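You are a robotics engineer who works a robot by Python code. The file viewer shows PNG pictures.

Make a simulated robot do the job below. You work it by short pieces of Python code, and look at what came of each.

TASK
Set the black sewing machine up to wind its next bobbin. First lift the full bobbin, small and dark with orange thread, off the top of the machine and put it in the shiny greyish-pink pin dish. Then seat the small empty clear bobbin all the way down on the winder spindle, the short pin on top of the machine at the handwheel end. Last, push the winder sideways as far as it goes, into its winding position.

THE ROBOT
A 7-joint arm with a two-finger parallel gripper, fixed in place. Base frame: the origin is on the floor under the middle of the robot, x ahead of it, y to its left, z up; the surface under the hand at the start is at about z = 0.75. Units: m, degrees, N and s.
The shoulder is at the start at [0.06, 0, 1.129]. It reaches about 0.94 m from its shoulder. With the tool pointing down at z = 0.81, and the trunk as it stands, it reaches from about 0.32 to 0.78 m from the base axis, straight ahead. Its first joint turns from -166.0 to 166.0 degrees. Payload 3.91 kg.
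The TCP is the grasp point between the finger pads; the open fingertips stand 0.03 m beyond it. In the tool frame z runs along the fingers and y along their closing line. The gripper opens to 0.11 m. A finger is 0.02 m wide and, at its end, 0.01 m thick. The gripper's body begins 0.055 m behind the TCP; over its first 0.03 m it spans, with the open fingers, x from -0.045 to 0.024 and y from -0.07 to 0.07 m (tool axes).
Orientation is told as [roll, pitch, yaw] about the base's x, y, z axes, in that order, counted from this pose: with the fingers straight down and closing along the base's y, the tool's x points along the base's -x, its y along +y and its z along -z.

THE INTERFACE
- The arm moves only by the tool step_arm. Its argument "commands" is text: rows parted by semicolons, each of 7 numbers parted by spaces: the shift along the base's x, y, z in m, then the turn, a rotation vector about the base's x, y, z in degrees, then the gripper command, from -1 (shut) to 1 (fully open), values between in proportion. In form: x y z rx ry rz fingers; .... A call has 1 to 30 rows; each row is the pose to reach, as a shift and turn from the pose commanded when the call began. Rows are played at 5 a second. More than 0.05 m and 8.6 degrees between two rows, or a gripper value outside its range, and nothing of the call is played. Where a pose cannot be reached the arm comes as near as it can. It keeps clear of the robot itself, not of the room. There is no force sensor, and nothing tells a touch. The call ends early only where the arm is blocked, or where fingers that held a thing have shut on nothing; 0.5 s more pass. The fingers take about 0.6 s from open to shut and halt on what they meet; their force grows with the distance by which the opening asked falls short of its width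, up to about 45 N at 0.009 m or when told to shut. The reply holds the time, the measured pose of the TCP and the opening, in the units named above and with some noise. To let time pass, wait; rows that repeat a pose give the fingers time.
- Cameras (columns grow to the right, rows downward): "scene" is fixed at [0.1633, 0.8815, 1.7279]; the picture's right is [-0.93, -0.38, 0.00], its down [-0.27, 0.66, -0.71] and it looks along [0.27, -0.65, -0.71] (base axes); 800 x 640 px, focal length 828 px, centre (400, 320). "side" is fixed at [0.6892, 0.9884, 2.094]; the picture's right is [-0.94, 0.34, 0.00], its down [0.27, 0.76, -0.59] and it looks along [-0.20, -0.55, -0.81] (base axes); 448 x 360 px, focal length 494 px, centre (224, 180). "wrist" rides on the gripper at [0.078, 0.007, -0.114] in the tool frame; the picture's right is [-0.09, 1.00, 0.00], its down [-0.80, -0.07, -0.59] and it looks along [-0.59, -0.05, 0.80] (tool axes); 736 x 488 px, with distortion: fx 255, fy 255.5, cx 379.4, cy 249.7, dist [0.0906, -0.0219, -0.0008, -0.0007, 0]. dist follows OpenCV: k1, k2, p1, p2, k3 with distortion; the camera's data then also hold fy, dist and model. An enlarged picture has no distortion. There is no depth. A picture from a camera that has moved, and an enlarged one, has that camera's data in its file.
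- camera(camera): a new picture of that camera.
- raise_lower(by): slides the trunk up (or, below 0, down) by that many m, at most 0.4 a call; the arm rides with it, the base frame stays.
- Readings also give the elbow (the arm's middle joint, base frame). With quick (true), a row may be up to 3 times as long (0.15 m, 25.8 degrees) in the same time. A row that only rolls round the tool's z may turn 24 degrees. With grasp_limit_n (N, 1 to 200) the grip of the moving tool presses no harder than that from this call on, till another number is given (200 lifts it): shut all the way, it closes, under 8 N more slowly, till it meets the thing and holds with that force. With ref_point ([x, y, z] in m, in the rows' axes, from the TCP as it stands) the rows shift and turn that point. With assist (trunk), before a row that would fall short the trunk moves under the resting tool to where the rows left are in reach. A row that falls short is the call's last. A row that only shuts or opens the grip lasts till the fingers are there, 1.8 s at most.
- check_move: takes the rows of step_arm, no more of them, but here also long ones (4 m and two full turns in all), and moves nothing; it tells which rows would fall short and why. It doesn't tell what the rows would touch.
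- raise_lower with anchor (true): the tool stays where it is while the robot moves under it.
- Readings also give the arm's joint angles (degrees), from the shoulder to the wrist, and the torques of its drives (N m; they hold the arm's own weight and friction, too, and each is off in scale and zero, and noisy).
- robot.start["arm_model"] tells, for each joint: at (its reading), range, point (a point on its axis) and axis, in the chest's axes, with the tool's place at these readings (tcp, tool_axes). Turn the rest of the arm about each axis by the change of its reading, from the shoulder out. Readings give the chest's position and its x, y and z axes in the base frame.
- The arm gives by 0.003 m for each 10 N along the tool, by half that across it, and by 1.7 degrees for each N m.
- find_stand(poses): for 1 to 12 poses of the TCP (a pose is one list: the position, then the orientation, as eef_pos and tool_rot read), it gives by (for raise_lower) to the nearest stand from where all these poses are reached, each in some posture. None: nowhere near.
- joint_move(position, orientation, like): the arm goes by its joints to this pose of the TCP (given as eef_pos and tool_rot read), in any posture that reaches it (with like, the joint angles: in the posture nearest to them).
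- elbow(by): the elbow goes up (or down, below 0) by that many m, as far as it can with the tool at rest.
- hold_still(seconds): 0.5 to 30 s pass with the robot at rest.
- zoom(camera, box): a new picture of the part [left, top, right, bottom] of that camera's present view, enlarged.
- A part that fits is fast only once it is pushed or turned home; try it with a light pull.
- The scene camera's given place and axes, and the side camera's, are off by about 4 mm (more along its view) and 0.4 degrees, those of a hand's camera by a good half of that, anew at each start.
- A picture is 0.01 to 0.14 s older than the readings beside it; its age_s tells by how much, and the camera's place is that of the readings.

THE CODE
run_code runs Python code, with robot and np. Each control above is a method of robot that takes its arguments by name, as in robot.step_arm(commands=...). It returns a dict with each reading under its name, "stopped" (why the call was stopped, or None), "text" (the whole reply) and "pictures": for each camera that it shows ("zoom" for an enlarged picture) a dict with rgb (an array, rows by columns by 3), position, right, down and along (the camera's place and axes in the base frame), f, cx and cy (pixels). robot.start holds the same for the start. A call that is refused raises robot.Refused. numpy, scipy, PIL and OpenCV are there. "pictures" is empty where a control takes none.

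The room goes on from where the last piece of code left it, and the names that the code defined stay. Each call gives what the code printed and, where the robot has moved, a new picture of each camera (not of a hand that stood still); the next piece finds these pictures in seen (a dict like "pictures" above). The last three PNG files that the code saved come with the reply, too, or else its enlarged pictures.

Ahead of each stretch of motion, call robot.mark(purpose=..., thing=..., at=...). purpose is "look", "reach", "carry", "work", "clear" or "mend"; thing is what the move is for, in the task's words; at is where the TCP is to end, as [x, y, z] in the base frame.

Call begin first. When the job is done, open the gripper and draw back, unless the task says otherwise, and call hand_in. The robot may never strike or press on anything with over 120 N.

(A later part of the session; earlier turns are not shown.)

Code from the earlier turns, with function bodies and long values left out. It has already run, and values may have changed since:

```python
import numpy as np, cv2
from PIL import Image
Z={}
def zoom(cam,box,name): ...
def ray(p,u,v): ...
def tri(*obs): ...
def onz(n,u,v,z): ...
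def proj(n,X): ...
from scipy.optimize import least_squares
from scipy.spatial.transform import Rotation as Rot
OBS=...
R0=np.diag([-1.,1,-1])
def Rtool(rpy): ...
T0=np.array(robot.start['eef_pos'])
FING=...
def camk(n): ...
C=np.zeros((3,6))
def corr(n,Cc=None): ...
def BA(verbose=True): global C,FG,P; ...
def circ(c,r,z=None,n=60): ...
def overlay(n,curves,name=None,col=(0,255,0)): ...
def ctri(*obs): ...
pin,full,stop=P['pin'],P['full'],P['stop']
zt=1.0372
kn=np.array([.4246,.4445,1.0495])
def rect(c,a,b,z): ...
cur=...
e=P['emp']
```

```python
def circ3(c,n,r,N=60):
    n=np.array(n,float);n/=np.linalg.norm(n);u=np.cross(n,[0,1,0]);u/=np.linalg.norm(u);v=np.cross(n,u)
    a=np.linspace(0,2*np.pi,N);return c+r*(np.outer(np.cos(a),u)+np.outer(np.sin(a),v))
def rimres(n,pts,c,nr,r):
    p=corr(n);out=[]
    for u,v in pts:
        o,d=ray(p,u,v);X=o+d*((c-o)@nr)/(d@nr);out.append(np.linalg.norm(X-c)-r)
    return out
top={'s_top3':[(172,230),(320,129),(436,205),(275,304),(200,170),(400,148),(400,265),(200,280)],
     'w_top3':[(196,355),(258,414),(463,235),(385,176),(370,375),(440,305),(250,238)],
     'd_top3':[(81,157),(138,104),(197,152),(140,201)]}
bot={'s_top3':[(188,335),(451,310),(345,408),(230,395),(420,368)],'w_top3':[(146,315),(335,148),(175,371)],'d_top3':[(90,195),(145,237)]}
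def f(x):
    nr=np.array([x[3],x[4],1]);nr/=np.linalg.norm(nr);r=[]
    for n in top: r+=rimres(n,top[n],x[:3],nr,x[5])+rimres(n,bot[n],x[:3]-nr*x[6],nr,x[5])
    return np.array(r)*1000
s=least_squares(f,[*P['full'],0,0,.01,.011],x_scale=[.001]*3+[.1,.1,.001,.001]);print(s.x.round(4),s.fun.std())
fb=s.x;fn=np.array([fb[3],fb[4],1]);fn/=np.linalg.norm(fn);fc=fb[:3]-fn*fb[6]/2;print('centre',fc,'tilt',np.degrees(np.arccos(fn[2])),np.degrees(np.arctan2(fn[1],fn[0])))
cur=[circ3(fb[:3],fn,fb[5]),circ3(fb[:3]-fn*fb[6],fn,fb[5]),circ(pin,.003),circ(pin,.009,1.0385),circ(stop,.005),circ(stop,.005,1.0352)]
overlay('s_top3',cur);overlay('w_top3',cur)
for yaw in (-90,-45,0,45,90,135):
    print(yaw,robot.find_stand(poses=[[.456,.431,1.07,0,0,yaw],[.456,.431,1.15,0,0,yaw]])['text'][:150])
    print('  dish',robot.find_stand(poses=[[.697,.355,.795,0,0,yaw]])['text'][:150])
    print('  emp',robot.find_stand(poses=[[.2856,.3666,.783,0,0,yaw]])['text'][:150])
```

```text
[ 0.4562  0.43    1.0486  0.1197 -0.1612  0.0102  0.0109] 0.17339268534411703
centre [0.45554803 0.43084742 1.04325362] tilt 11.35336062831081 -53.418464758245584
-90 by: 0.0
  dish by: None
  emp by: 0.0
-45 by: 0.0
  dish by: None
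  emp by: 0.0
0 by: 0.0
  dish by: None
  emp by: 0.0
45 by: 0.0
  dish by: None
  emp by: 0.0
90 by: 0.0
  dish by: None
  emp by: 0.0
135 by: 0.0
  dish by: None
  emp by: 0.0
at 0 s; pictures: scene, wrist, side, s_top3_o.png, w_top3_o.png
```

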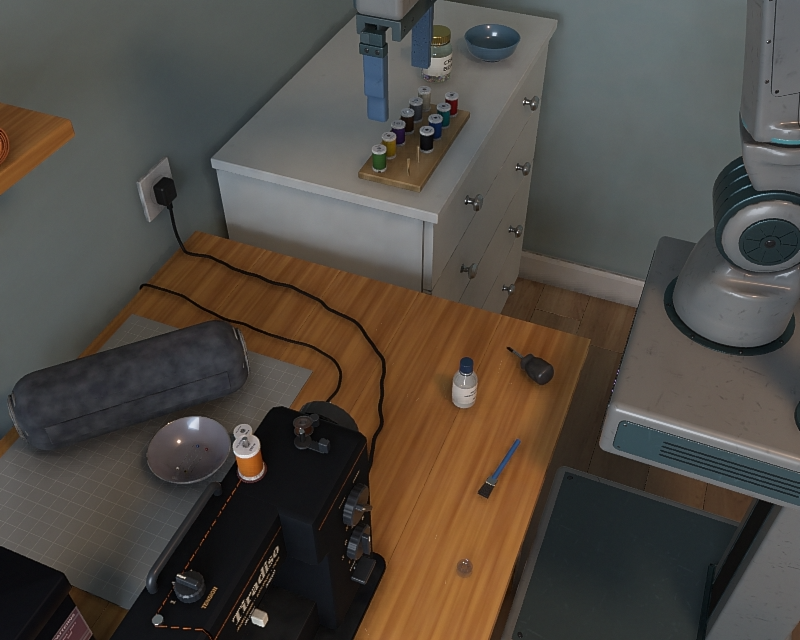

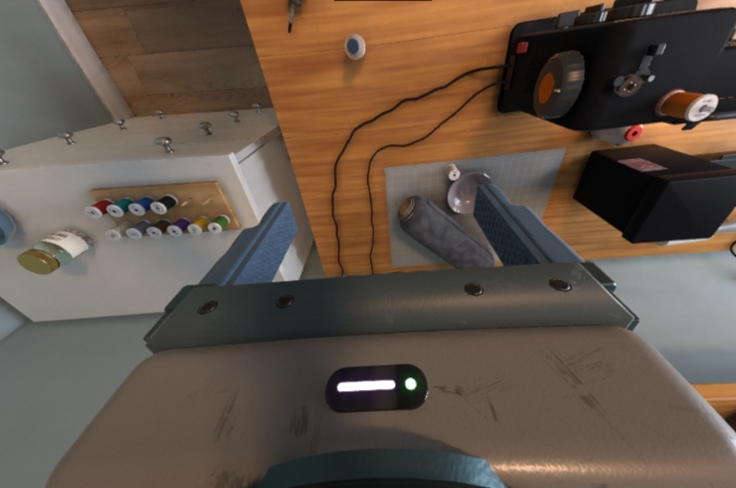

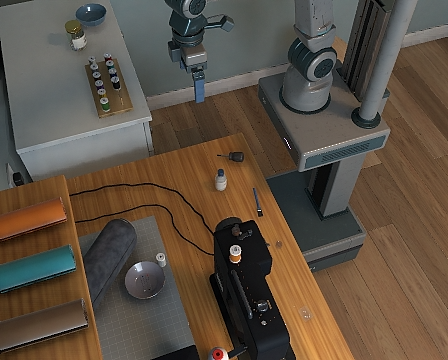

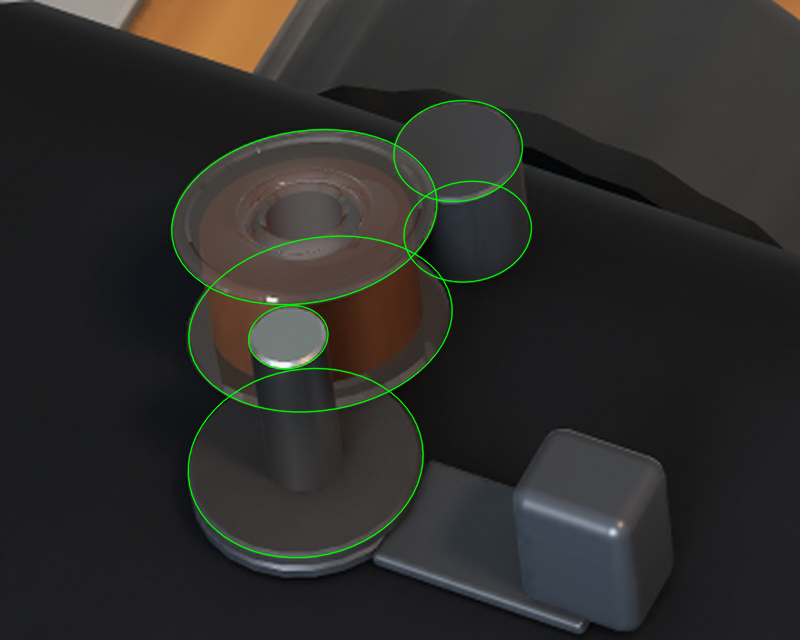

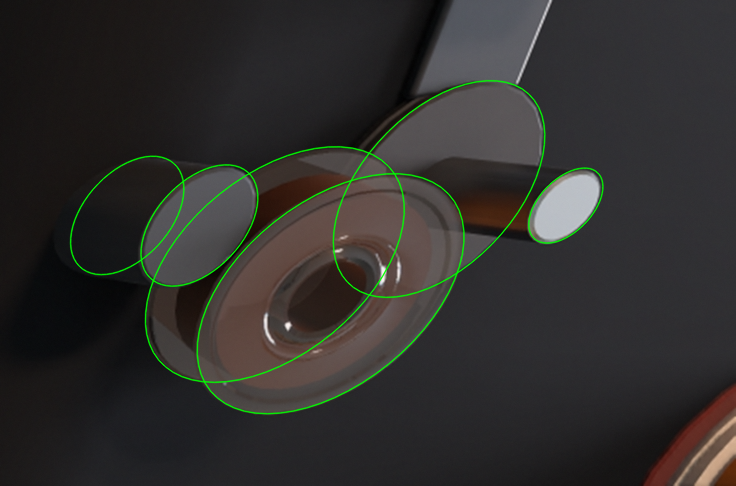

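```python
print('shelf corner',ctri(('scene0',71,121),('side0',65,176)))
# dish rim
rim={'s_dish':[(89,325),(345,113),(537,270),(290,474),(160,185),(470,395),(480,150),(140,425)],'d_dish':[(93,215),(225,97),(337,195),(205,323)]}
s=least_squares(lambda x:np.array(sum([rimres(n,rim[n],x[:3],np.array([0,0,1.]),x[3]) for n in rim],[]))*1000,[.697,.355,.78,.06],x_scale=.001);print('dish',s.x.round(4),s.fun.std());dish=s.x
def cyl(c,r,z0,z1): return np.vstack([circ(c,r,z,40) for z in np.arange(z0,z1+1e-5,.0005)]+[circ(c,rr,z1,40) for rr in np.linspace(0,r,8)])
kn=np.array([.4245,.4446,1.0495])
def boxpts(c,a,b,z0,z1): return np.array([[c[0]+i,c[1]+j,z] for i in np.linspace(-a,a,12) for j in np.linspace(-b,b,12) for z in np.linspace(z0,z1,12)])
OB={'pin':cyl(pin,.003,1.0382,1.0542),'disc':cyl(pin,.009,1.0367,1.0387),'stop':cyl(stop,.005,1.0353,1.0453),'knob':boxpts(kn,.0045,.0045,1.037,1.0495),'arm':boxpts([.434,.4446],.011,.005,1.036,1.0374)}
def clear(tip,R,gap):
    out={}
    for k,pts in OB.items():
        q=(pts-tip)@R
        d=np.stack([np.abs(q[:,0])-.01,np.abs(np.abs(q[:,1])-gap/2-.005)-.005,q[:,2]],1)
        out[k]=round(1000*(np.linalg.norm(np.maximum(d,0),axis=1)+np.minimum(d.max(1),0)).min(),1)
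    out['top']=round(1000*(min((tip+R@[a*.01,b*(gap/2+.01),0])[2] for a in(-1,1) for b in(-1,1))-1.0356),1)
    return out
def Rup(up,yaw):
    up=np.array(up,float);up/=np.linalg.norm(up);ax=np.cross([0,0,1],up);sn=np.linalg.norm(ax)
    Rt=Rot.from_rotvec(ax/sn*np.arcsin(sn)).as_matrix() if sn>1e-9 else np.eye(3)
    return Rt@Rtool([0,0,yaw])
def rpy(R): return Rot.from_matrix(R@R0.T).as_euler('xyz',degrees=True)
for yaw in (80,85,90,95,100):
  for sh in (0,.001,.002,.003):
    R=Rup(fn,yaw);tip=fc-fn*.002-R[:,0]*sh
    print(yaw,sh,{k:float(v) for k,v in clear(tip,R,.0205).items()},{k:float(v) for k,v in clear(tip,R,.028).items()})
rd=np.array([.637,.355,0]);rd/=np.linalg.norm(rd)
for t in (5,10,15,20):
    R=Rup(-rd*np.tan(np.radians(t))+[0,0,1],30)
    print(t,robot.find_stand(poses=[list(np.array([.697,.355,.762])-R[:,2]*.03)+list(rpy(R))])['text'])
```

```text
shelf corner (array([0.7963, 0.2855, 1.2407]), [np.float64(1.3), np.float64(1.3)])
dish [0.6975 0.3546 0.7836 0.0576] 0.40355439140418947
80 0 {'pin': 0.2, 'disc': 4.5, 'stop': 2.4, 'knob': 7.5, 'arm': 6.4, 'top': 1.4} {'pin': 2.8, 'disc': 5.3, 'stop': 5.7, 'knob': 3.8, 'arm': 6.7, 'top': 0.9}
80 0.001 {'pin': -0.4, 'disc': 4.5, 'stop': 3.0, 'knob': 7.5, 'arm': 6.4, 'top': 1.6} {'pin': 2.2, 'disc': 5.3, 'stop': 6.2, 'knob': 3.8, 'arm': 6.7, 'top': 1.0}
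80 0.002 {'pin': -0.9, 'disc': 4.5, 'stop': 3.6, 'knob': 7.5, 'arm': 6.4, 'top': 1.7} {'pin': 1.7, 'disc': 5.3, 'stop': 6.6, 'knob': 3.8, 'arm': 6.7, 'top': 1.2}
80 0.003 {'pin': -1.4, 'disc': 4.5, 'stop': 4.3, 'knob': 7.5, 'arm': 6.4, 'top': 1.9} {'pin': 1.5, 'disc': 5.3, 'stop': 7.2, 'knob': 3.8, 'arm': 6.7, 'top': 1.3}
85 0 {'pin': 1.4, 'disc': 4.6, 'stop': 1.2, 'knob': 7.0, 'arm': 6.4, 'top': 1.6} {'pin': 4.2, 'disc': 5.4, 'stop': 4.5, 'knob': 3.3, 'arm': 6.8, 'top': 1.1}
85 0.001 {'pin': 0.7, 'disc': 4.6, 'stop': 1.8, 'knob': 7.0, 'arm': 6.4, 'top': 1.7} {'pin': 3.6, 'disc': 5.4, 'stop': 4.9, 'knob': 3.3, 'arm': 6.8, 'top': 1.2}
85 0.002 {'pin': 0.1, 'disc': 4.6, 'stop': 2.5, 'knob': 7.0, 'arm': 6.4, 'top': 1.9} {'pin': 3.2, 'disc': 5.4, 'stop': 5.4, 'knob': 3.3, 'arm': 6.8, 'top': 1.4}
85 0.003 {'pin': -0.4, 'disc': 4.6, 'stop': 3.3, 'knob': 7.0, 'arm': 6.4, 'top': 2.0} {'pin': 2.9, 'disc': 5.4, 'stop': 6.0, 'knob': 3.3, 'arm': 6.8, 'top': 1.5}
90 0 {'pin': 2.6, 'disc': 4.6, 'stop': 0.2, 'knob': 6.3, 'arm': 6.4, 'top': 1.7} {'pin': 5.6, 'disc': 5.5, 'stop': 3.2, 'knob': 2.6, 'arm': 6.8, 'top': 1.3}
90 0.001 {'pin': 2.0, 'disc': 4.6, 'stop': 0.7, 'knob': 6.3, 'arm': 6.4, 'top': 1.9} {'pin': 5.1, 'disc': 5.5, 'stop': 3.7, 'knob': 2.6, 'arm': 6.8, 'top': 1.5}
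90 0.002 {'pin': 1.4, 'disc': 4.6, 'stop': 1.4, 'knob': 6.3, 'arm': 6.4, 'top': 2.1} {'pin': 4.6, 'disc': 5.5, 'stop': 4.1, 'knob': 2.6, 'arm': 6.8, 'top': 1.6}
90 0.003 {'pin': 0.8, 'disc': 4.6, 'stop': 2.2, 'knob': 6.3, 'arm': 6.4, 'top': 2.2} {'pin': 4.3, 'disc': 5.5, 'stop': 4.7, 'knob': 2.6, 'arm': 6.8, 'top': 1.8}
95 0 {'pin': 3.9, 'disc': 4.7, 'stop': -0.6, 'knob': 5.6, 'arm': 6.5, 'top': 1.9} {'pin': 7.1, 'disc': 5.8, 'stop': 2.0, 'knob': 2.3, 'arm': 6.9, 'top': 1.5}
95 0.001 {'pin': 3.3, 'disc': 4.7, 'stop': -0.2, 'knob': 5.4, 'arm': 6.5, 'top': 2.1} {'pin': 6.5, 'disc': 5.8, 'stop': 2.4, 'knob': 1.8, 'arm': 6.9, 'top': 1.7}
95 0.002 {'pin': 2.8, 'disc': 4.7, 'stop': 0.3, 'knob': 5.4, 'arm': 6.5, 'top': 2.3} {'pin': 6.1, 'disc': 5.8, 'stop': 2.9, 'knob': 1.7, 'arm': 6.9, 'top': 1.9}
95 0.003 {'pin': 2.3, 'disc': 4.7, 'stop': 1.1, 'knob': 5.3, 'arm': 6.5, 'top': 2.4} {'pin': 5.7, 'disc': 5.8, 'stop': 3.5, 'knob': 1.6, 'arm': 6.9, 'top': 2.0}
100 0 {'pin': 5.1, 'disc': 4.8, 'stop': -1.7, 'knob': 5.6, 'arm': 6.6, 'top': 2.1} {'pin': 8.4, 'disc': 6.1, 'stop': 0.8, 'knob': 3.8, 'arm': 7.1, 'top': 1.8}
100 0.001 {'pin': 4.6, 'disc': 4.8, 'stop': -1.2, 'knob': 5.1, 'arm': 6.6, 'top': 2.3} {'pin': 8.0, 'disc': 6.1, 'stop': 1.1, 'knob': 2.8, 'arm': 7.1, 'top': 2.0}
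100 0.002 {'pin': 4.2, 'disc': 4.8, 'stop': -0.7, 'knob': 4.6, 'arm': 6.6, 'top': 2.5} {'pin': 7.5, 'disc': 6.1, 'stop': 1.6, 'knob': 1.9, 'arm': 7.1, 'top': 2.2}
100 0.003 {'pin': 3.7, 'disc': 4.8, 'stop': 0.0, 'knob': 4.4, 'arm': 6.6, 'top': 2.7} {'pin': 7.2, 'disc': 6.1, 'stop': 2.2, 'knob': 1.0, 'arm': 7.1, 'top': 2.3}
5 by: None
10 by: -0.1
15 by: -0.1
20 by: -0.1
at 0 s; pictures: scene, wrist, side
```

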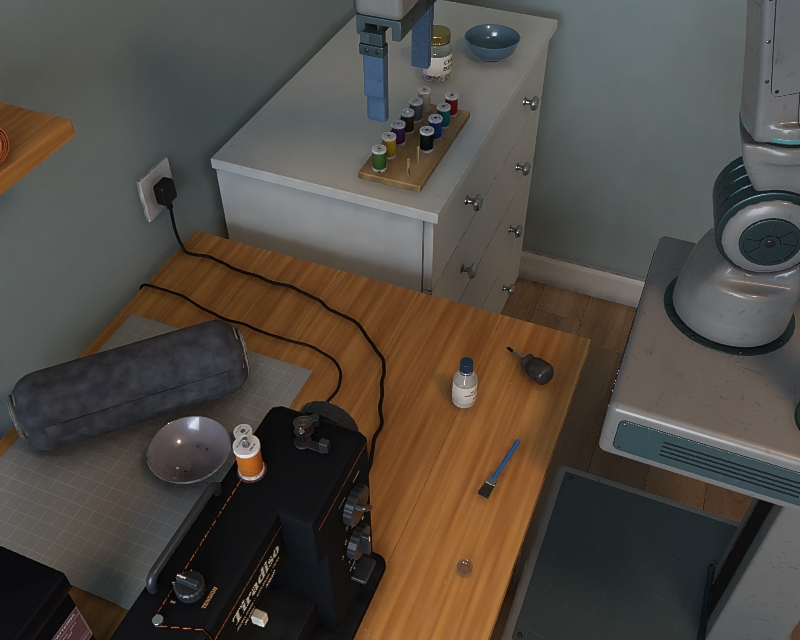

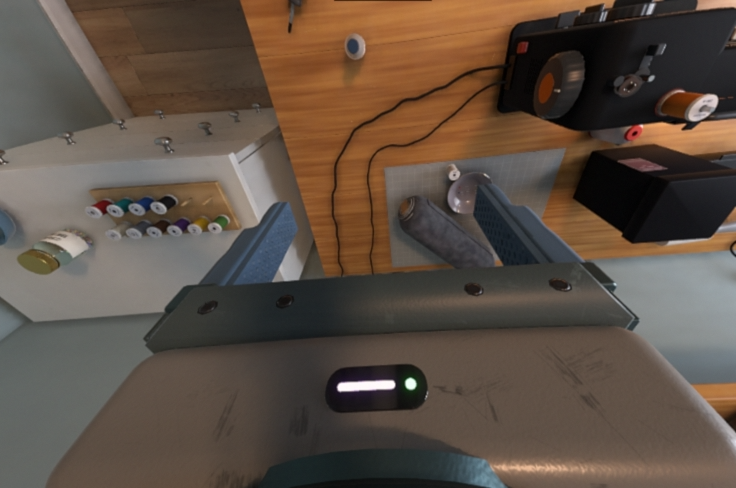

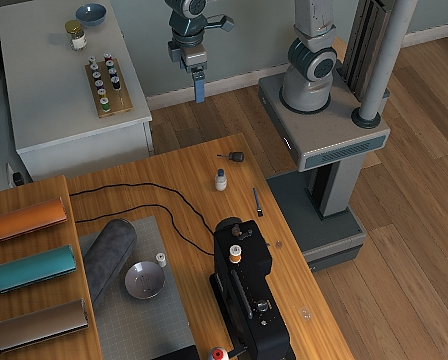

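```python
from scipy.spatial.transform import Slerp
from scipy.interpolate import PchipInterpolator
print('platform corner',ctri(('scene0',610,406),('side0',300,156)),'table corner',ctri(('scene0',590,338),('side0',241,134)))
CP=np.array([0.466,0.14,1.3035]);CR=R0.copy();CG=.11
rs=[robot.camera(camera='side') for _ in range(6)]
print([r.get('eef_pos') for r in rs])
def g2c(g): return float(np.clip(g/.055-1,-1,1))
def rowtext(poses):
    return '; '.join(' '.join('%.5f'%v for v in [*(p-CP),*Rot.from_matrix(R@CR.T).as_rotvec(degrees=True),g2c(g)]) for p,R,g in poses)
Rg=Rup(fn,89);tipg=fc-fn*.002-Rg[:,0]*.002;Tg=tipg-Rg[:,2]*.03
for t in (10,15,20,25):
    Rd=Rup(-rd*np.tan(np.radians(t))+[0,0,1],30);Td=np.array([.697,.355,.762])-Rd[:,2]*.03
    r=robot.check_move(commands=rowtext([(Tg+fn*.04,Rg,.03),(Tg,Rg,.03),(Tg+fn*.05,Rg,.03),(np.array([.62,.34,1.08]),Rd,.03),(Td+[0,0,.08],Rd,.03),(Td,Rd,.03)]))
    print(t,r['text'])
```

```text
platform corner (array([0.1695, 0.207 , 0.9541]), [np.float64(0.9), np.float64(0.9)]) table corner (array([ 0.2331, -0.0974,  0.7505]), [np.float64(3.5), np.float64(3.5)])
[None, None, None, None, None, None]
10 every row is in reach
15 every row is in reach
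20 every row is in reach
25 every row is in reach
at 0 s; pictures: scene, wrist, side
```

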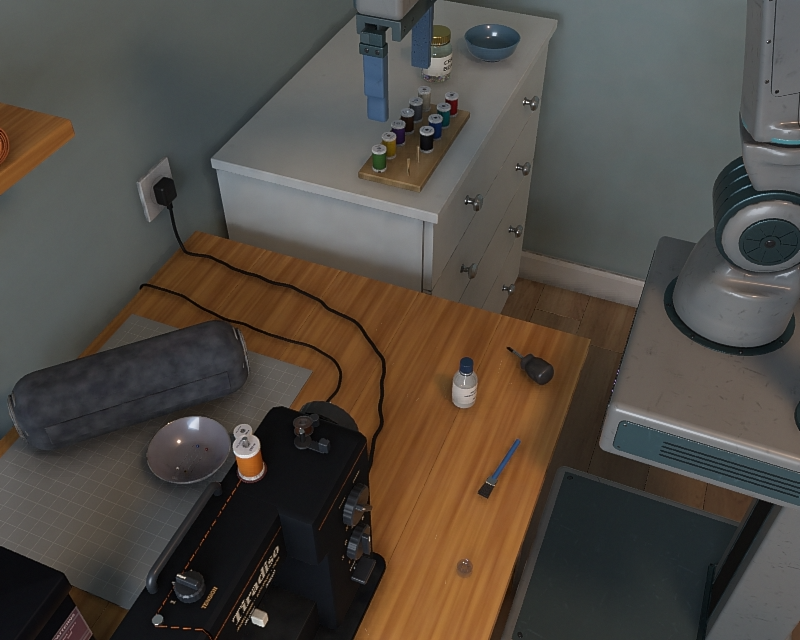

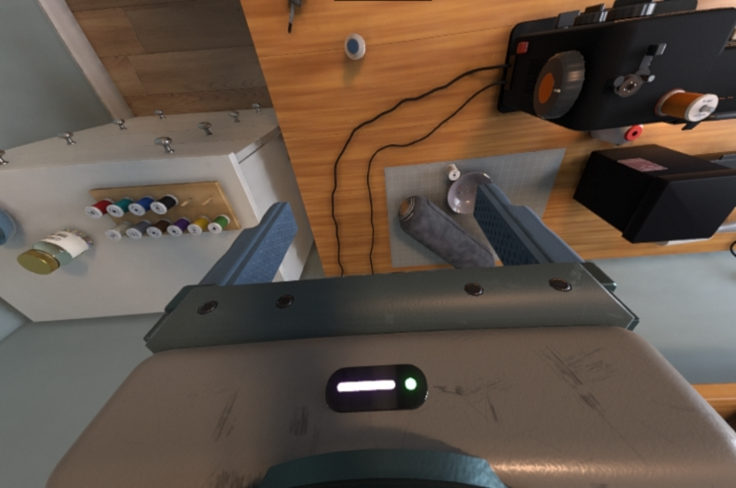

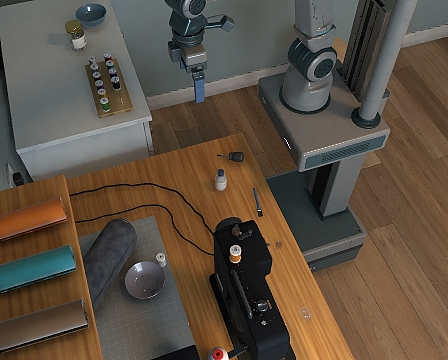

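```python
def bez(pts,t):
    pts=[np.array(p,float) for p in pts]
    while len(pts)>1: pts=[a*(1-t)+b*t for a,b in zip(pts,pts[1:])]
    return pts[0]
def ease(t,a=.3):
    t=np.clip(t,0,1);v=1/(1-a)
    return v*t*t/(2*a) if t<a else (1-v*(1-t)**2/(2*a) if t>1-a else v*(t-a/2))
def plan(ctrl,R1,g1,vmax=.042,wmax=7.8,nmin=2,rspan=(0,1),gspan=(0,.8),start=None):
    p0,Rs,g0=start or (CP,CR,CG)
    ts=np.linspace(0,1,300);pp=np.array([bez([p0]+ctrl,t) for t in ts]);L=np.r_[0,np.cumsum(np.linalg.norm(np.diff(pp,axis=0),axis=1))]+ts*1e-9
    sl=Slerp([0,1],Rot.from_matrix([Rs,R1]))
    for n in range(nmin,80):
        out=[]
        for i in range(n+1):
            t=i/n;s=ease(t);p=np.array([np.interp(s*L[-1],L,pp[:,k]) for k in range(3)])
            out.append((p,sl(np.clip(ease((t-rspan[0])/(rspan[1]-rspan[0]),.2),0,1)).as_matrix(),g0+(g1-g0)*np.clip((t-gspan[0])/(gspan[1]-gspan[0]),0,1)))
        if all(np.linalg.norm(a[0]-b[0])<=vmax and np.degrees(Rot.from_matrix(a[1]@b[1].T).magnitude())<=wmax for a,b in zip(out,out[1:])): return out[1:]
LOG=[]
def play(poses,**kw):
    global CP,CR,CG,last
    assert len(poses)<=30,len(poses)
    r=robot.step_arm(commands=rowtext(poses),**kw);last=r
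    CP,CR,CG=poses[-1];LOG.append((CP,CR,CG,{k:v for k,v in r.items() if k!='pictures'}))
    print(len(poses),'rows; cmd',CP.round(4),rpy(CR).round(1),round(CG,4));print(r['text'])
    return r
pre=Tg+fn*.025
robot.mark(purpose='reach',thing='full bobbin',at=[float(v) for v in Tg])
play(plan([[.47,.38,1.24],pre+fn*.06,pre],Rg,.028))
def zat(cam,X,half,name):
    p=robot.camera(camera=cam)['pictures'][cam];Z[name]=p
    u,v=proj(corr(name),X)[0];H,W=p['rgb'].shape[:2];h=half*H/W
    r=robot.zoom(camera=cam,box=[int(max(0,u-half)),int(max(0,v-h)),int(min(W,u+half)),int(min(H,v+h))])
    Z[name]=r['pictures']['zoom'];Image.fromarray(Z[name]['rgb']).save(name+'.png')
zat('wrist',fc+[0,0,.012],65,'w_a');zat('scene',fc+[0,0,.015],50,'s_a');zat('side',fc+[0,0,.015],30,'d_a')
```

```text
15 rows; cmd [0.4618 0.4244 1.0955] [ 7.  -9.  88.5] 0.028
clock: 3.5
eef_pos: [0.4615, 0.4258, 1.0941]
tool_rot: [6.9, -8.8, 88.6]
finger_gap: 0.0276
joint angles: [-22.9, 38.5, 31.3, 81.4, -8.9, 62.4, -37.2]
joint torques: [0.38, -21.35, 3.04, -6.83, 0.23, -0.05, 0.06]
elbow: [0.2952, 0.1209, 1.4086]
joints allow a turn about the tool's z of: [240.0, -170.0]
trunk travel left (down, up): [-0.574, 0.036]
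chest position: [-0.0006, 0.0006, 1.1291]
chest axes: [[1.0, 0.0, -0.0001], [0.0, 1.0, -0.0004], [0.0001, 0.0004, 1.0]]
at 4 s; pictures: scene, wrist, side, w_a.png, s_a.png, d_a.png
```

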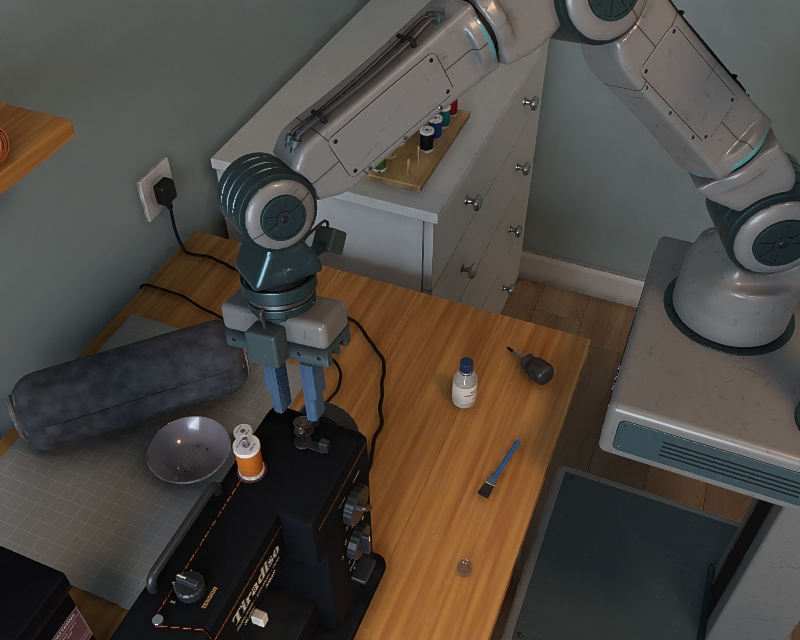

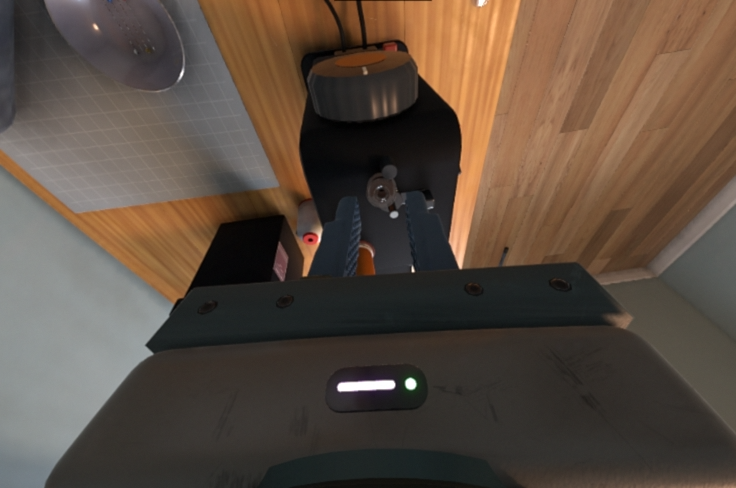

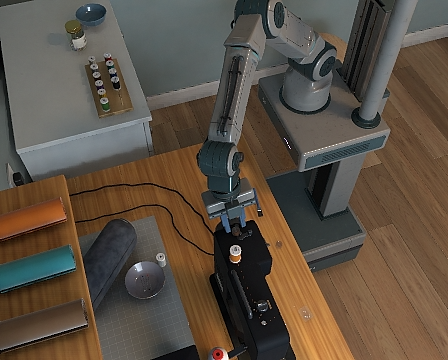

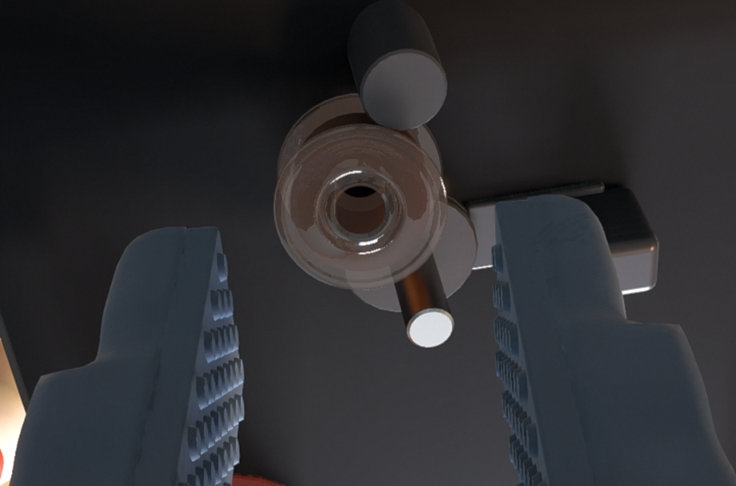

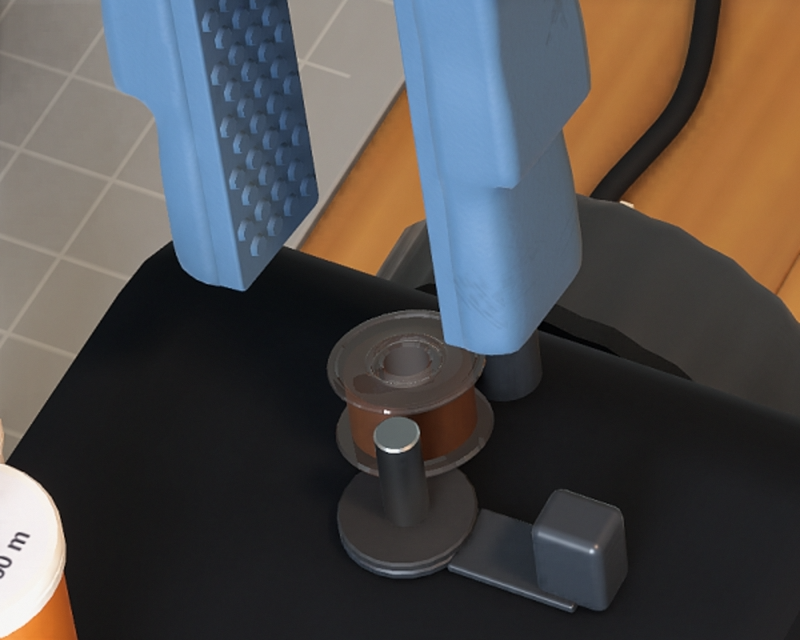

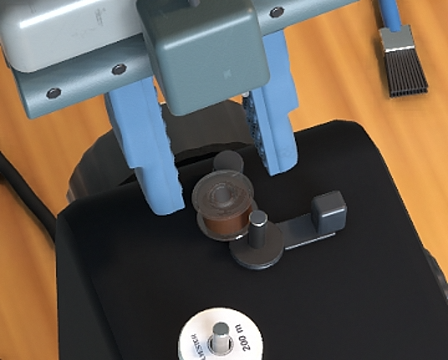

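```python
for i in range(4):
    p=robot.camera(camera='wrist')['pictures']['wrist'];print(p['position'],p['right'],p['along'])
print(last['pictures']['wrist']['position'] if last['pictures'] else None, Z['w_a']['position'])
Ta=np.array(last['eef_pos']);Ra=Rtool(last['tool_rot'])
print('cam in tool',(Z['w_a']['position']-Ta)@Ra,(Z['w_a']['position']-CP)@CR,(Z['wrist0']['position']-T0)@R0)
for k in('pin','full','stop'): print(k,proj(corr('w_a'),P[k]),proj(corr('s_a'),P[k]))
for sx in(1,-1):
  for sy in(1,-1):
    X=Ta+Ra@[sx*FG[0],sy*(.0276/2+FG[2]),FG[1]];print(sx,sy,[proj(corr(n),X)[0].round(1) for n in('w_a','s_a','d_a')])
```

```text
[0.4657 0.3307 1.1946] [-0.9869  0.0932  0.1316] [-0.0267  0.7107 -0.703 ]
[0.4657 0.3307 1.1946] [-0.9869  0.0932  0.1316] [-0.0267  0.7107 -0.703 ]
[0.4657 0.3307 1.1946] [-0.9869  0.0932  0.1316] [-0.0267  0.7107 -0.703 ]
[0.4657 0.3307 1.1946] [-0.9869  0.0932  0.1316] [-0.0267  0.7107 -0.703 ]
None [0.4657 0.3307 1.1946]
cam in tool [ 0.07847598  0.00720207 -0.11380488] [ 0.07700277  0.00730475 -0.11240713] [ 0.0779  0.0067 -0.1116]
pin [[426.26874754 326.8486395 ]] [[396.74220488 433.97429048]]
full [[356.76510223 209.12054541]] [[407.13213976 360.09238762]]
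stop [[400.4263554   89.48808933]] [[498.61850407 322.22667355]]
1 1 [array([490. , 194.6]), array([520.8, 269.6]), array([252.2, 137.7])]
1 -1 [array([215., 218.]), array([319.7, 218.5]), array([166.8, 168.8])]
-1 1 [array([495.5, 353.7]), array([447.6, 364.2]), array([272.1, 182. ])]
-1 -1 [array([239.4, 373.9]), array([244., 311.]), array([185.9, 213.5])]
at 4 s; pictures: none, as the robot has not moved
```

```python
pw=Z['wrist0'];Mct=R0.T@np.stack([pw['right'],pw['down'],pw['along']],1);pct=np.array([.078,.007,-.114])
def tool(n):
    p=Z[n] if isinstance(n,str) else n
    R=Rot.from_matrix(np.stack([p['right'],p['down'],p['along']],1)@Mct.T).as_matrix();return p['position']-R@pct,R
T0c,_=tool('wrist0');Ta,Ra=tool('w_a');print(T0c,Ta,rpy(Ra))
FING=[(n,u,v,T0c,R0,g,a,b) for n,u,v,_,_,g,a,b in FING[:6]]
FING+=[('s_a',243,292,Ta,Ra,.0276,-1,-1),('s_a',319,200,Ta,Ra,.0276,1,-1),('s_a',445,345,Ta,Ra,.0276,-1,1),('w_a',218.5,226,Ta,Ra,.0276,1,-1),('w_a',494.5,202,Ta,Ra,.0276,1,1)]
OBS['pin']+=[('w_a',430,328.5),('s_a',396.5,434)];OBS['full']+=[('w_a',360,209),('s_a',406,359)];OBS['stop']+=[('w_a',404,90)]
BA()
def fitfull():
    def f(x):
        nr=np.array([x[3],x[4],1]);nr/=np.linalg.norm(nr);r=[]
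        for n in top: r+=rimres(n,top[n],x[:3],nr,x[5])+rimres(n,bot[n],x[:3]-nr*x[6],nr,x[5])
        return np.array(r)*1000
    s=least_squares(f,[*P['full'],0,0,.01,.011],x_scale=[.001]*3+[.1,.1,.001,.001]);print(s.x.round(4),s.fun.std());return s.x
top['w_a']=[(274,208),(447,205),(362,124),(362,289)];bot['w_a']=[(350,95),(290,130),(437,150)]
fb=fitfull();fn=np.array([fb[3],fb[4],1]);fn/=np.linalg.norm(fn);fc=fb[:3]-fn*fb[6]/2
print('bobbin centre in tool',(fc-Ta)@Ra)
```

```text
[0.4665 0.1396 1.3015] [0.46127161 0.42564708 1.0941289 ] [ 6.84460545 -8.96676456 88.66693742]
cost 16.869804126829315 
C [[ 2.38  3.18 -0.29  0.24 -0.24 -0.15]
 [ 0.44 -1.79 -0.03 -0.17  0.1  -0.3 ]
 [-1.7   3.42  3.41  0.17 -0.06  0.1 ]] FG [0.0097 0.0297 0.0009] [0.0001 0.0017 0.0001 0.0002 0.0003 0.0017]
pin [0.4493 0.445  1.0534] [[-0.4, -0.1], [0.6, -0.2], [0.1, 0.1], [-0.1, -0.7], [-0.2, -0.1]]
full [0.4559 0.4303 1.048 ] [[0.2, -0.1], [-0.1, 1.0], [-0.2, -0.5], [0.1, 0.4], [0.7, 0.5]]
stop [0.4492 0.4179 1.0444] [[-0.4, -0.2], [-0.1, -0.5], [-0.6, 0.3], [0.1, -0.0]]
spoolpin [0.4813 0.495  1.0862] [[0.1, 0.3], [0.0, 0.5], [0.5, -0.4]]
red [0.6872 0.3333 0.7583] [[-0.3, 0.1], [-0.1, -0.0], [0.3, -0.3]]
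blue [0.702  0.3333 0.7583] [[-0.2, -0.1], [-0.1, -0.3], [0.1, -0.0]]
yel [0.6938 0.3771 0.7582] [[0.1, -0.2], [0.1, 0.5]]
whi [0.7068 0.3772 0.7584] [[0.1, -0.2], [0.1, 0.4]]
wspool [0.6375 0.3071 0.7942] [[0.1, 0.2], [0.0, 0.3], [0.1, -0.3]]
g [ 0.6678 -0.2499  0.9137] [[-0.2, 0.2], [0.3, -0.1], [-0.3, 0.3]]
r [ 0.6114 -0.4687  0.9142] [[0.3, -0.5], [-0.4, 0.6], [0.2, -0.3]]
be [ 0.6676 -0.4694  0.9137] [[0.1, 0.4], [0.2, -0.3], [-0.1, 0.6]]
bk [ 0.6115 -0.337   0.9145] [[0.3, 0.1], [-0.2, -0.5], [0.4, 0.2]]
cap [0.3791 0.1004 0.8355] [[0.5, 0.3], [0.2, -0.8], [0.3, 0.6]]
scr1 [ 0.3498 -0.0012  0.7498] [[0.0, -0.1], [0.1, 0.4], [-0.1, -0.0]]
scr2 [0.347  0.0271 0.7497] [[-0.7, 0.0], [1.1, 0.1], [-0.5, -0.1]]
scr3 [0.3181 0.0387 0.7495] [[-0.9, 0.3], [0.6, -0.8], [-0.4, -0.3]]
scr4 [0.325  0.0441 0.7494] [[0.5, -0.3], [-0.5, 0.7], [0.2, 0.0]]
scr5 [0.4199 0.0807 0.7497] [[-0.3, 0.2], [-1.6, -0.8], [0.2, -0.9]]
scr6 [0.4061 0.1069 0.7498] [[0.3, -0.7], [0.0, 1.9], [-0.1, -0.2]]
emp [0.2848 0.3671 0.7614] [[-0.0, 0.0], [-0.1, -0.3]]
w_fL [-0.4 -0.8]
w_fL [0.8 1.9]
w_fR [-1.9  0.2]
w_fR [-0.6 -0.9]
s_fing [ 0.2 -2.3]
s_fing [-3.1 -1.2]
s_a [0.3 0.3]
s_a [0.1 0.2]
s_a [1.6 0.4]
w_a [-0.5 -0. ]
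w_a [ 1.6 -0. ]
[ 0.4559  0.4305  1.0477  0.1161 -0.1662  0.0102  0.0109] 0.1766502920171186
bobbin centre in tool [ 0.00252848 -0.00011758  0.05234113]
at 4 s; pictures: none, as the robot has not moved
```

```python
d=Ra@((fc-Ta)@Ra-np.array([.0019,0,.0277]))
ps=plan([CP+d],CR,CG,vmax=.01)
ps+=[(ps[-1][0],CR,CG),(ps[-1][0],CR,0.0)]
play(ps,grasp_limit_n=16)
zat('wrist',fc+[0,0,.004],65,'w_b');zat('scene',fc+[0,0,.005],50,'s_b')
print(tool('w_b')[0],(fc-tool('w_b')[0])@tool('w_b')[1])
```

```text
6 rows; cmd [0.4591 0.4277 1.0713] [ 7.  -9.  88.5] 0.0
clock: 5.7
eef_pos: [0.4594, 0.4287, 1.0698]
tool_rot: [6.8, -8.8, 88.5]
finger_gap: 0.0196
joint angles: [-23.5, 40.0, 30.7, 83.1, -9.5, 59.2, -36.6]
joint torques: [-0.27, -20.81, 3.13, -6.76, 0.16, -0.03, 0.02]
elbow: [0.2977, 0.1252, 1.4004]
joints allow a turn about the tool's z of: [240.0, -170.0]
trunk travel left (down, up): [-0.574, 0.036]
chest position: [-0.0006, 0.0004, 1.1291]
chest axes: [[1.0, 0.0, -0.0001], [0.0, 1.0, -0.0002], [0.0001, 0.0002, 1.0]]
[0.45909648 0.42836506 1.06935036] [0.00128379 0.00058722 0.02736217]
at 6 s; pictures: scene, wrist, side, w_b.png, s_b.png
```

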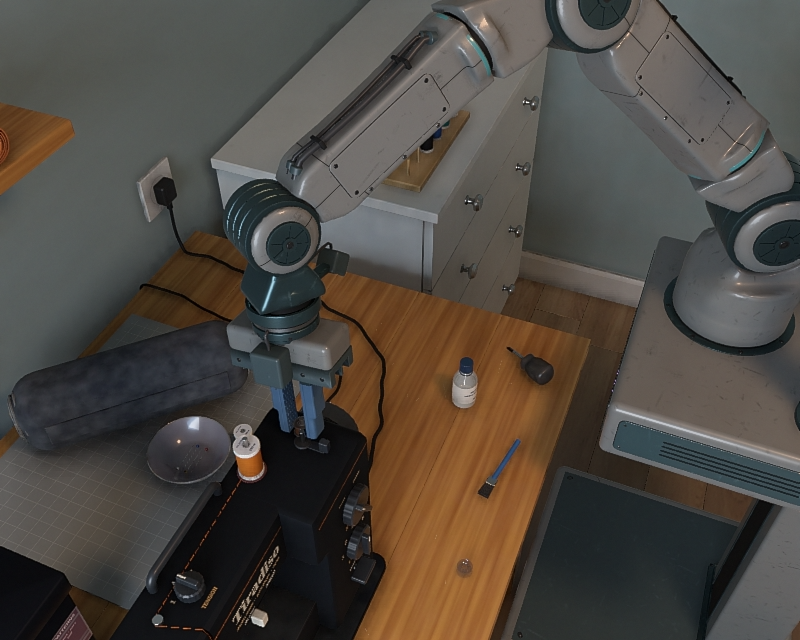

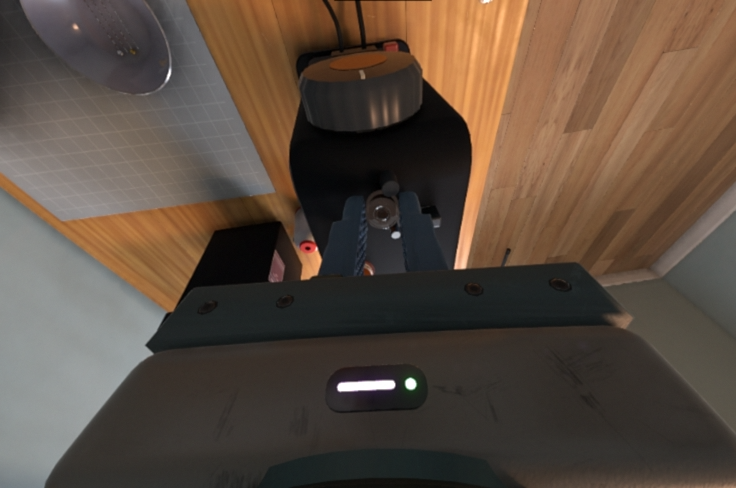

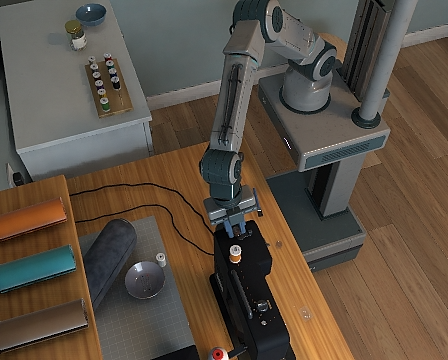

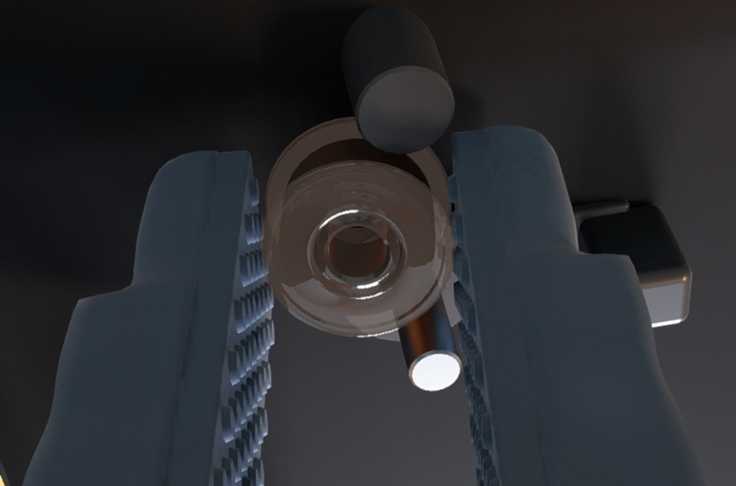

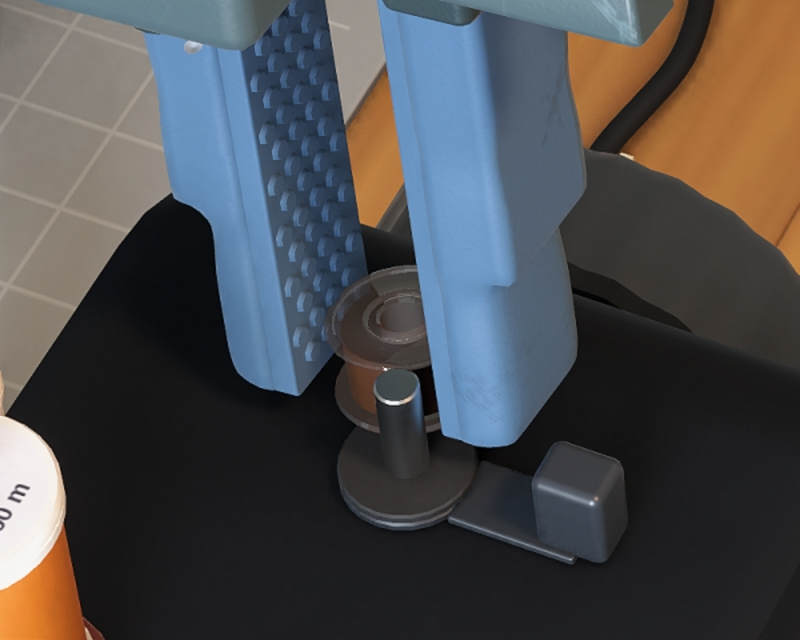

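```python
OFF=np.array([0,.0005,-.0018])
Rd=Rup(-rd*np.tan(np.radians(11))+[0,0,1],30)
Td=np.array([.6965,.3552,.7603])-Rd@[.0013,0,.0332]
p1=CP+np.array([.1,-.04,1])*.018
ps=[(CP+(p1-CP)*f,CR,0.) for f in(.15,.5,1)]
ps+=plan([p1+[.01,0,.07],[.66,.35,1.17],Td+[-.01,0,.16],Td-OFF],Rd,0.,vmax=.047,start=(p1,CR,0.),rspan=(.1,.8))[1:]
print(np.array([p[0] for p in ps]).round(3))
c=robot.check_move(commands=rowtext(ps));print(c['text'])
if 'every row' in c['text']:
    robot.mark(purpose='carry',thing='full bobbin',at=[float(v) for v in Td])
    play(ps)
    zat('wrist',[.6965,.3552,.765],110,'w_c');zat('scene',[.6965,.3552,.775],60,'s_c');zat('side',[.6965,.3552,.775],30,'d_c');print(tool('w_c')[0],Td)
```

```text
[[0.459 0.428 1.074]
 [0.46  0.427 1.08 ]
 [0.461 0.427 1.089]
 [0.468 0.425 1.106]
 [0.485 0.419 1.12 ]
 [0.514 0.409 1.128]
 [0.552 0.395 1.123]
 [0.589 0.382 1.102]
 [0.619 0.371 1.072]
 [0.642 0.364 1.035]
 [0.659 0.359 0.995]
 [0.671 0.355 0.952]
 [0.68  0.354 0.909]
 [0.686 0.353 0.868]
 [0.689 0.352 0.836]
 [0.691 0.352 0.813]
 [0.692 0.352 0.8  ]
 [0.692 0.352 0.795]]
every row is in reach
18 rows; cmd [0.6921 0.3523 0.7949] [ -0.2 -11.   30. ] 0.0
clock: 10.1
eef_pos: [0.6926, 0.3525, 0.7937]
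tool_rot: [-0.2, -11.1, 29.8]
finger_gap: 0.0194
joint angles: [-26.3, 78.1, 7.0, 48.2, -9.5, 43.1, 3.7]
joint torques: [-0.44, -28.72, 0.53, -6.63, -0.07, -0.28, 0.07]
elbow: [0.3971, 0.1731, 1.1694]
joints allow a turn about the tool's z of: [190.0, -190.0]
trunk travel left (down, up): [-0.574, 0.036]
chest position: [-0.0005, 0.0005, 1.1291]
chest axes: [[1.0, 0.0, -0.0001], [0.0, 1.0, -0.0002], [0.0001, 0.0002, 1.0]]
[0.69147143 0.35294474 0.79402704] [0.69207141 0.35275452 0.79313805]
at 10 s; pictures: scene, wrist, side, w_c.png, s_c.png, d_c.png
```

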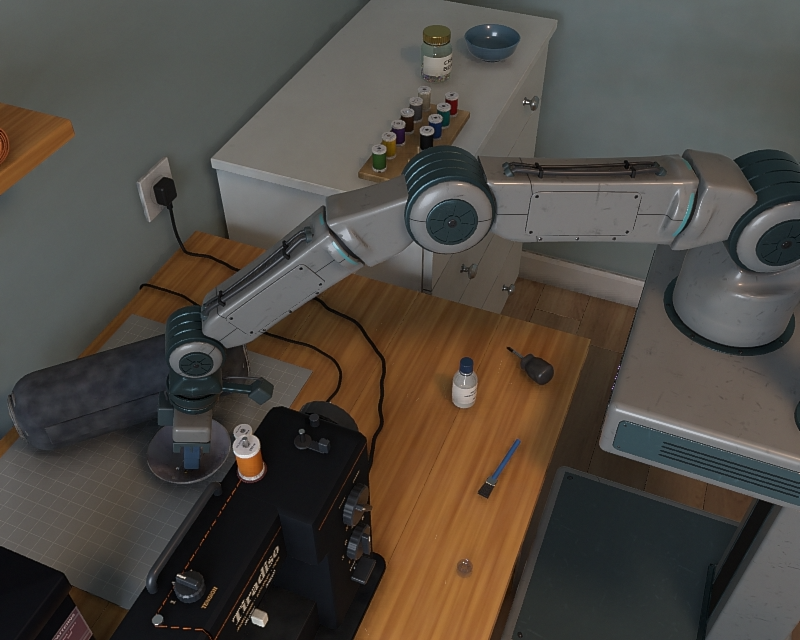

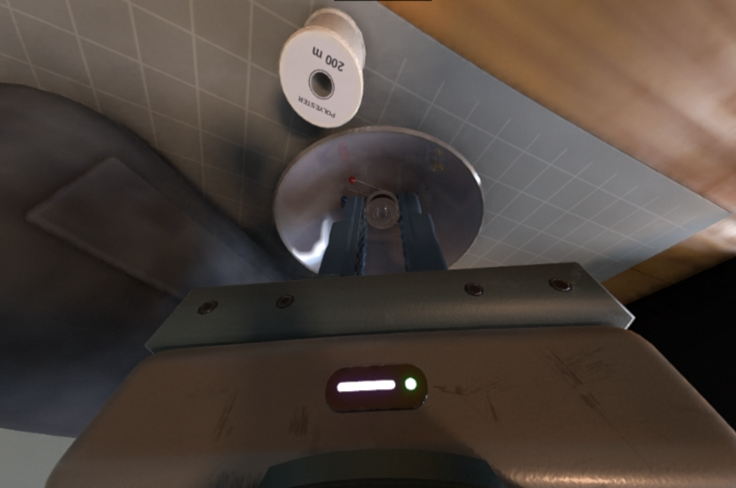

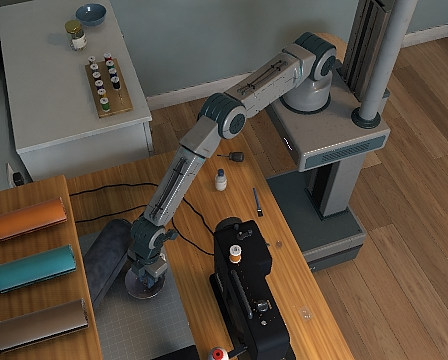

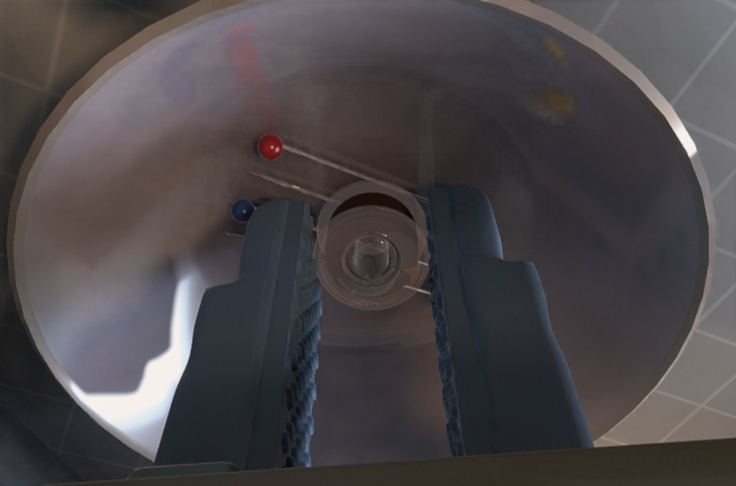

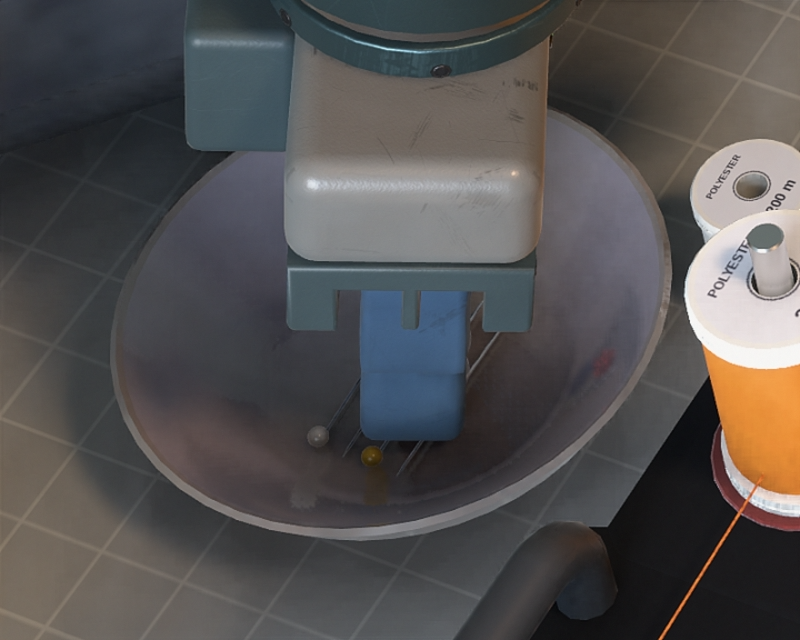

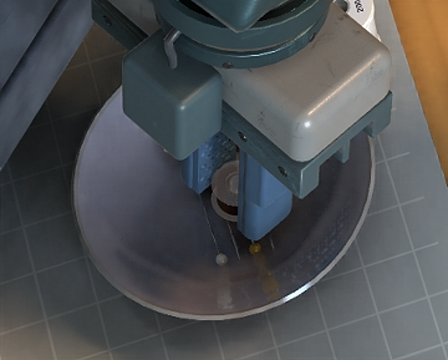

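```python
OBS['red']+=[('w_c',270.5,147)];OBS['blue']+=[('w_c',243,211)]
print(proj(corr('w_c'),P['red']),proj(corr('w_c'),P['blue']))
print('handwheel mark',ctri(('w_top',14,324),('wrist0',553,88))) if False else None
print('hw mark on x=.4493?',[ (y,(lambda o,d:o+d*(y-o[1])/d[1])(*ray(corr('wrist0'),546,87)).round(3)) for y in(.35,.36,.37,.38)])
print('dial tip',ctri(('s_mach',615,340),('d_top',386,236)))
print('front corner',ctri(('s_top',775,320),('d_top',297,95)))
print('hw top edge',ctri(('s_top',490,75),('d_top',130,78)))
pin=P['pin'];stop=P['stop']
zat('scene',pin-[.008,.008,.01],35,'s_d');zat('side',pin-[.008,.008,.01],20,'d_d')
overlay('s_d',[circ(pin,.003),circ(stop,.005)])
```

```text
[[277.10125815 138.92045213]] [[248.88345187 203.72365057]]
hw mark on x=.4493? [(0.35, array([0.448, 0.35 , 1.022])), (0.36, array([0.451, 0.36 , 1.003])), (0.37, array([0.453, 0.37 , 0.983])), (0.38, array([0.456, 0.38 , 0.964]))]
dial tip (array([0.3714, 0.4561, 0.9719]), [np.float64(2.2), np.float64(2.2)])
front corner (array([0.3957, 0.4072, 1.0221]), [np.float64(0.4), np.float64(0.4)])
hw top edge (array([0.4597, 0.3772, 1.0214]), [np.float64(1.0), np.float64(1.0)])
at 10 s; pictures: s_d.png, d_d.png, s_d_o.png
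```

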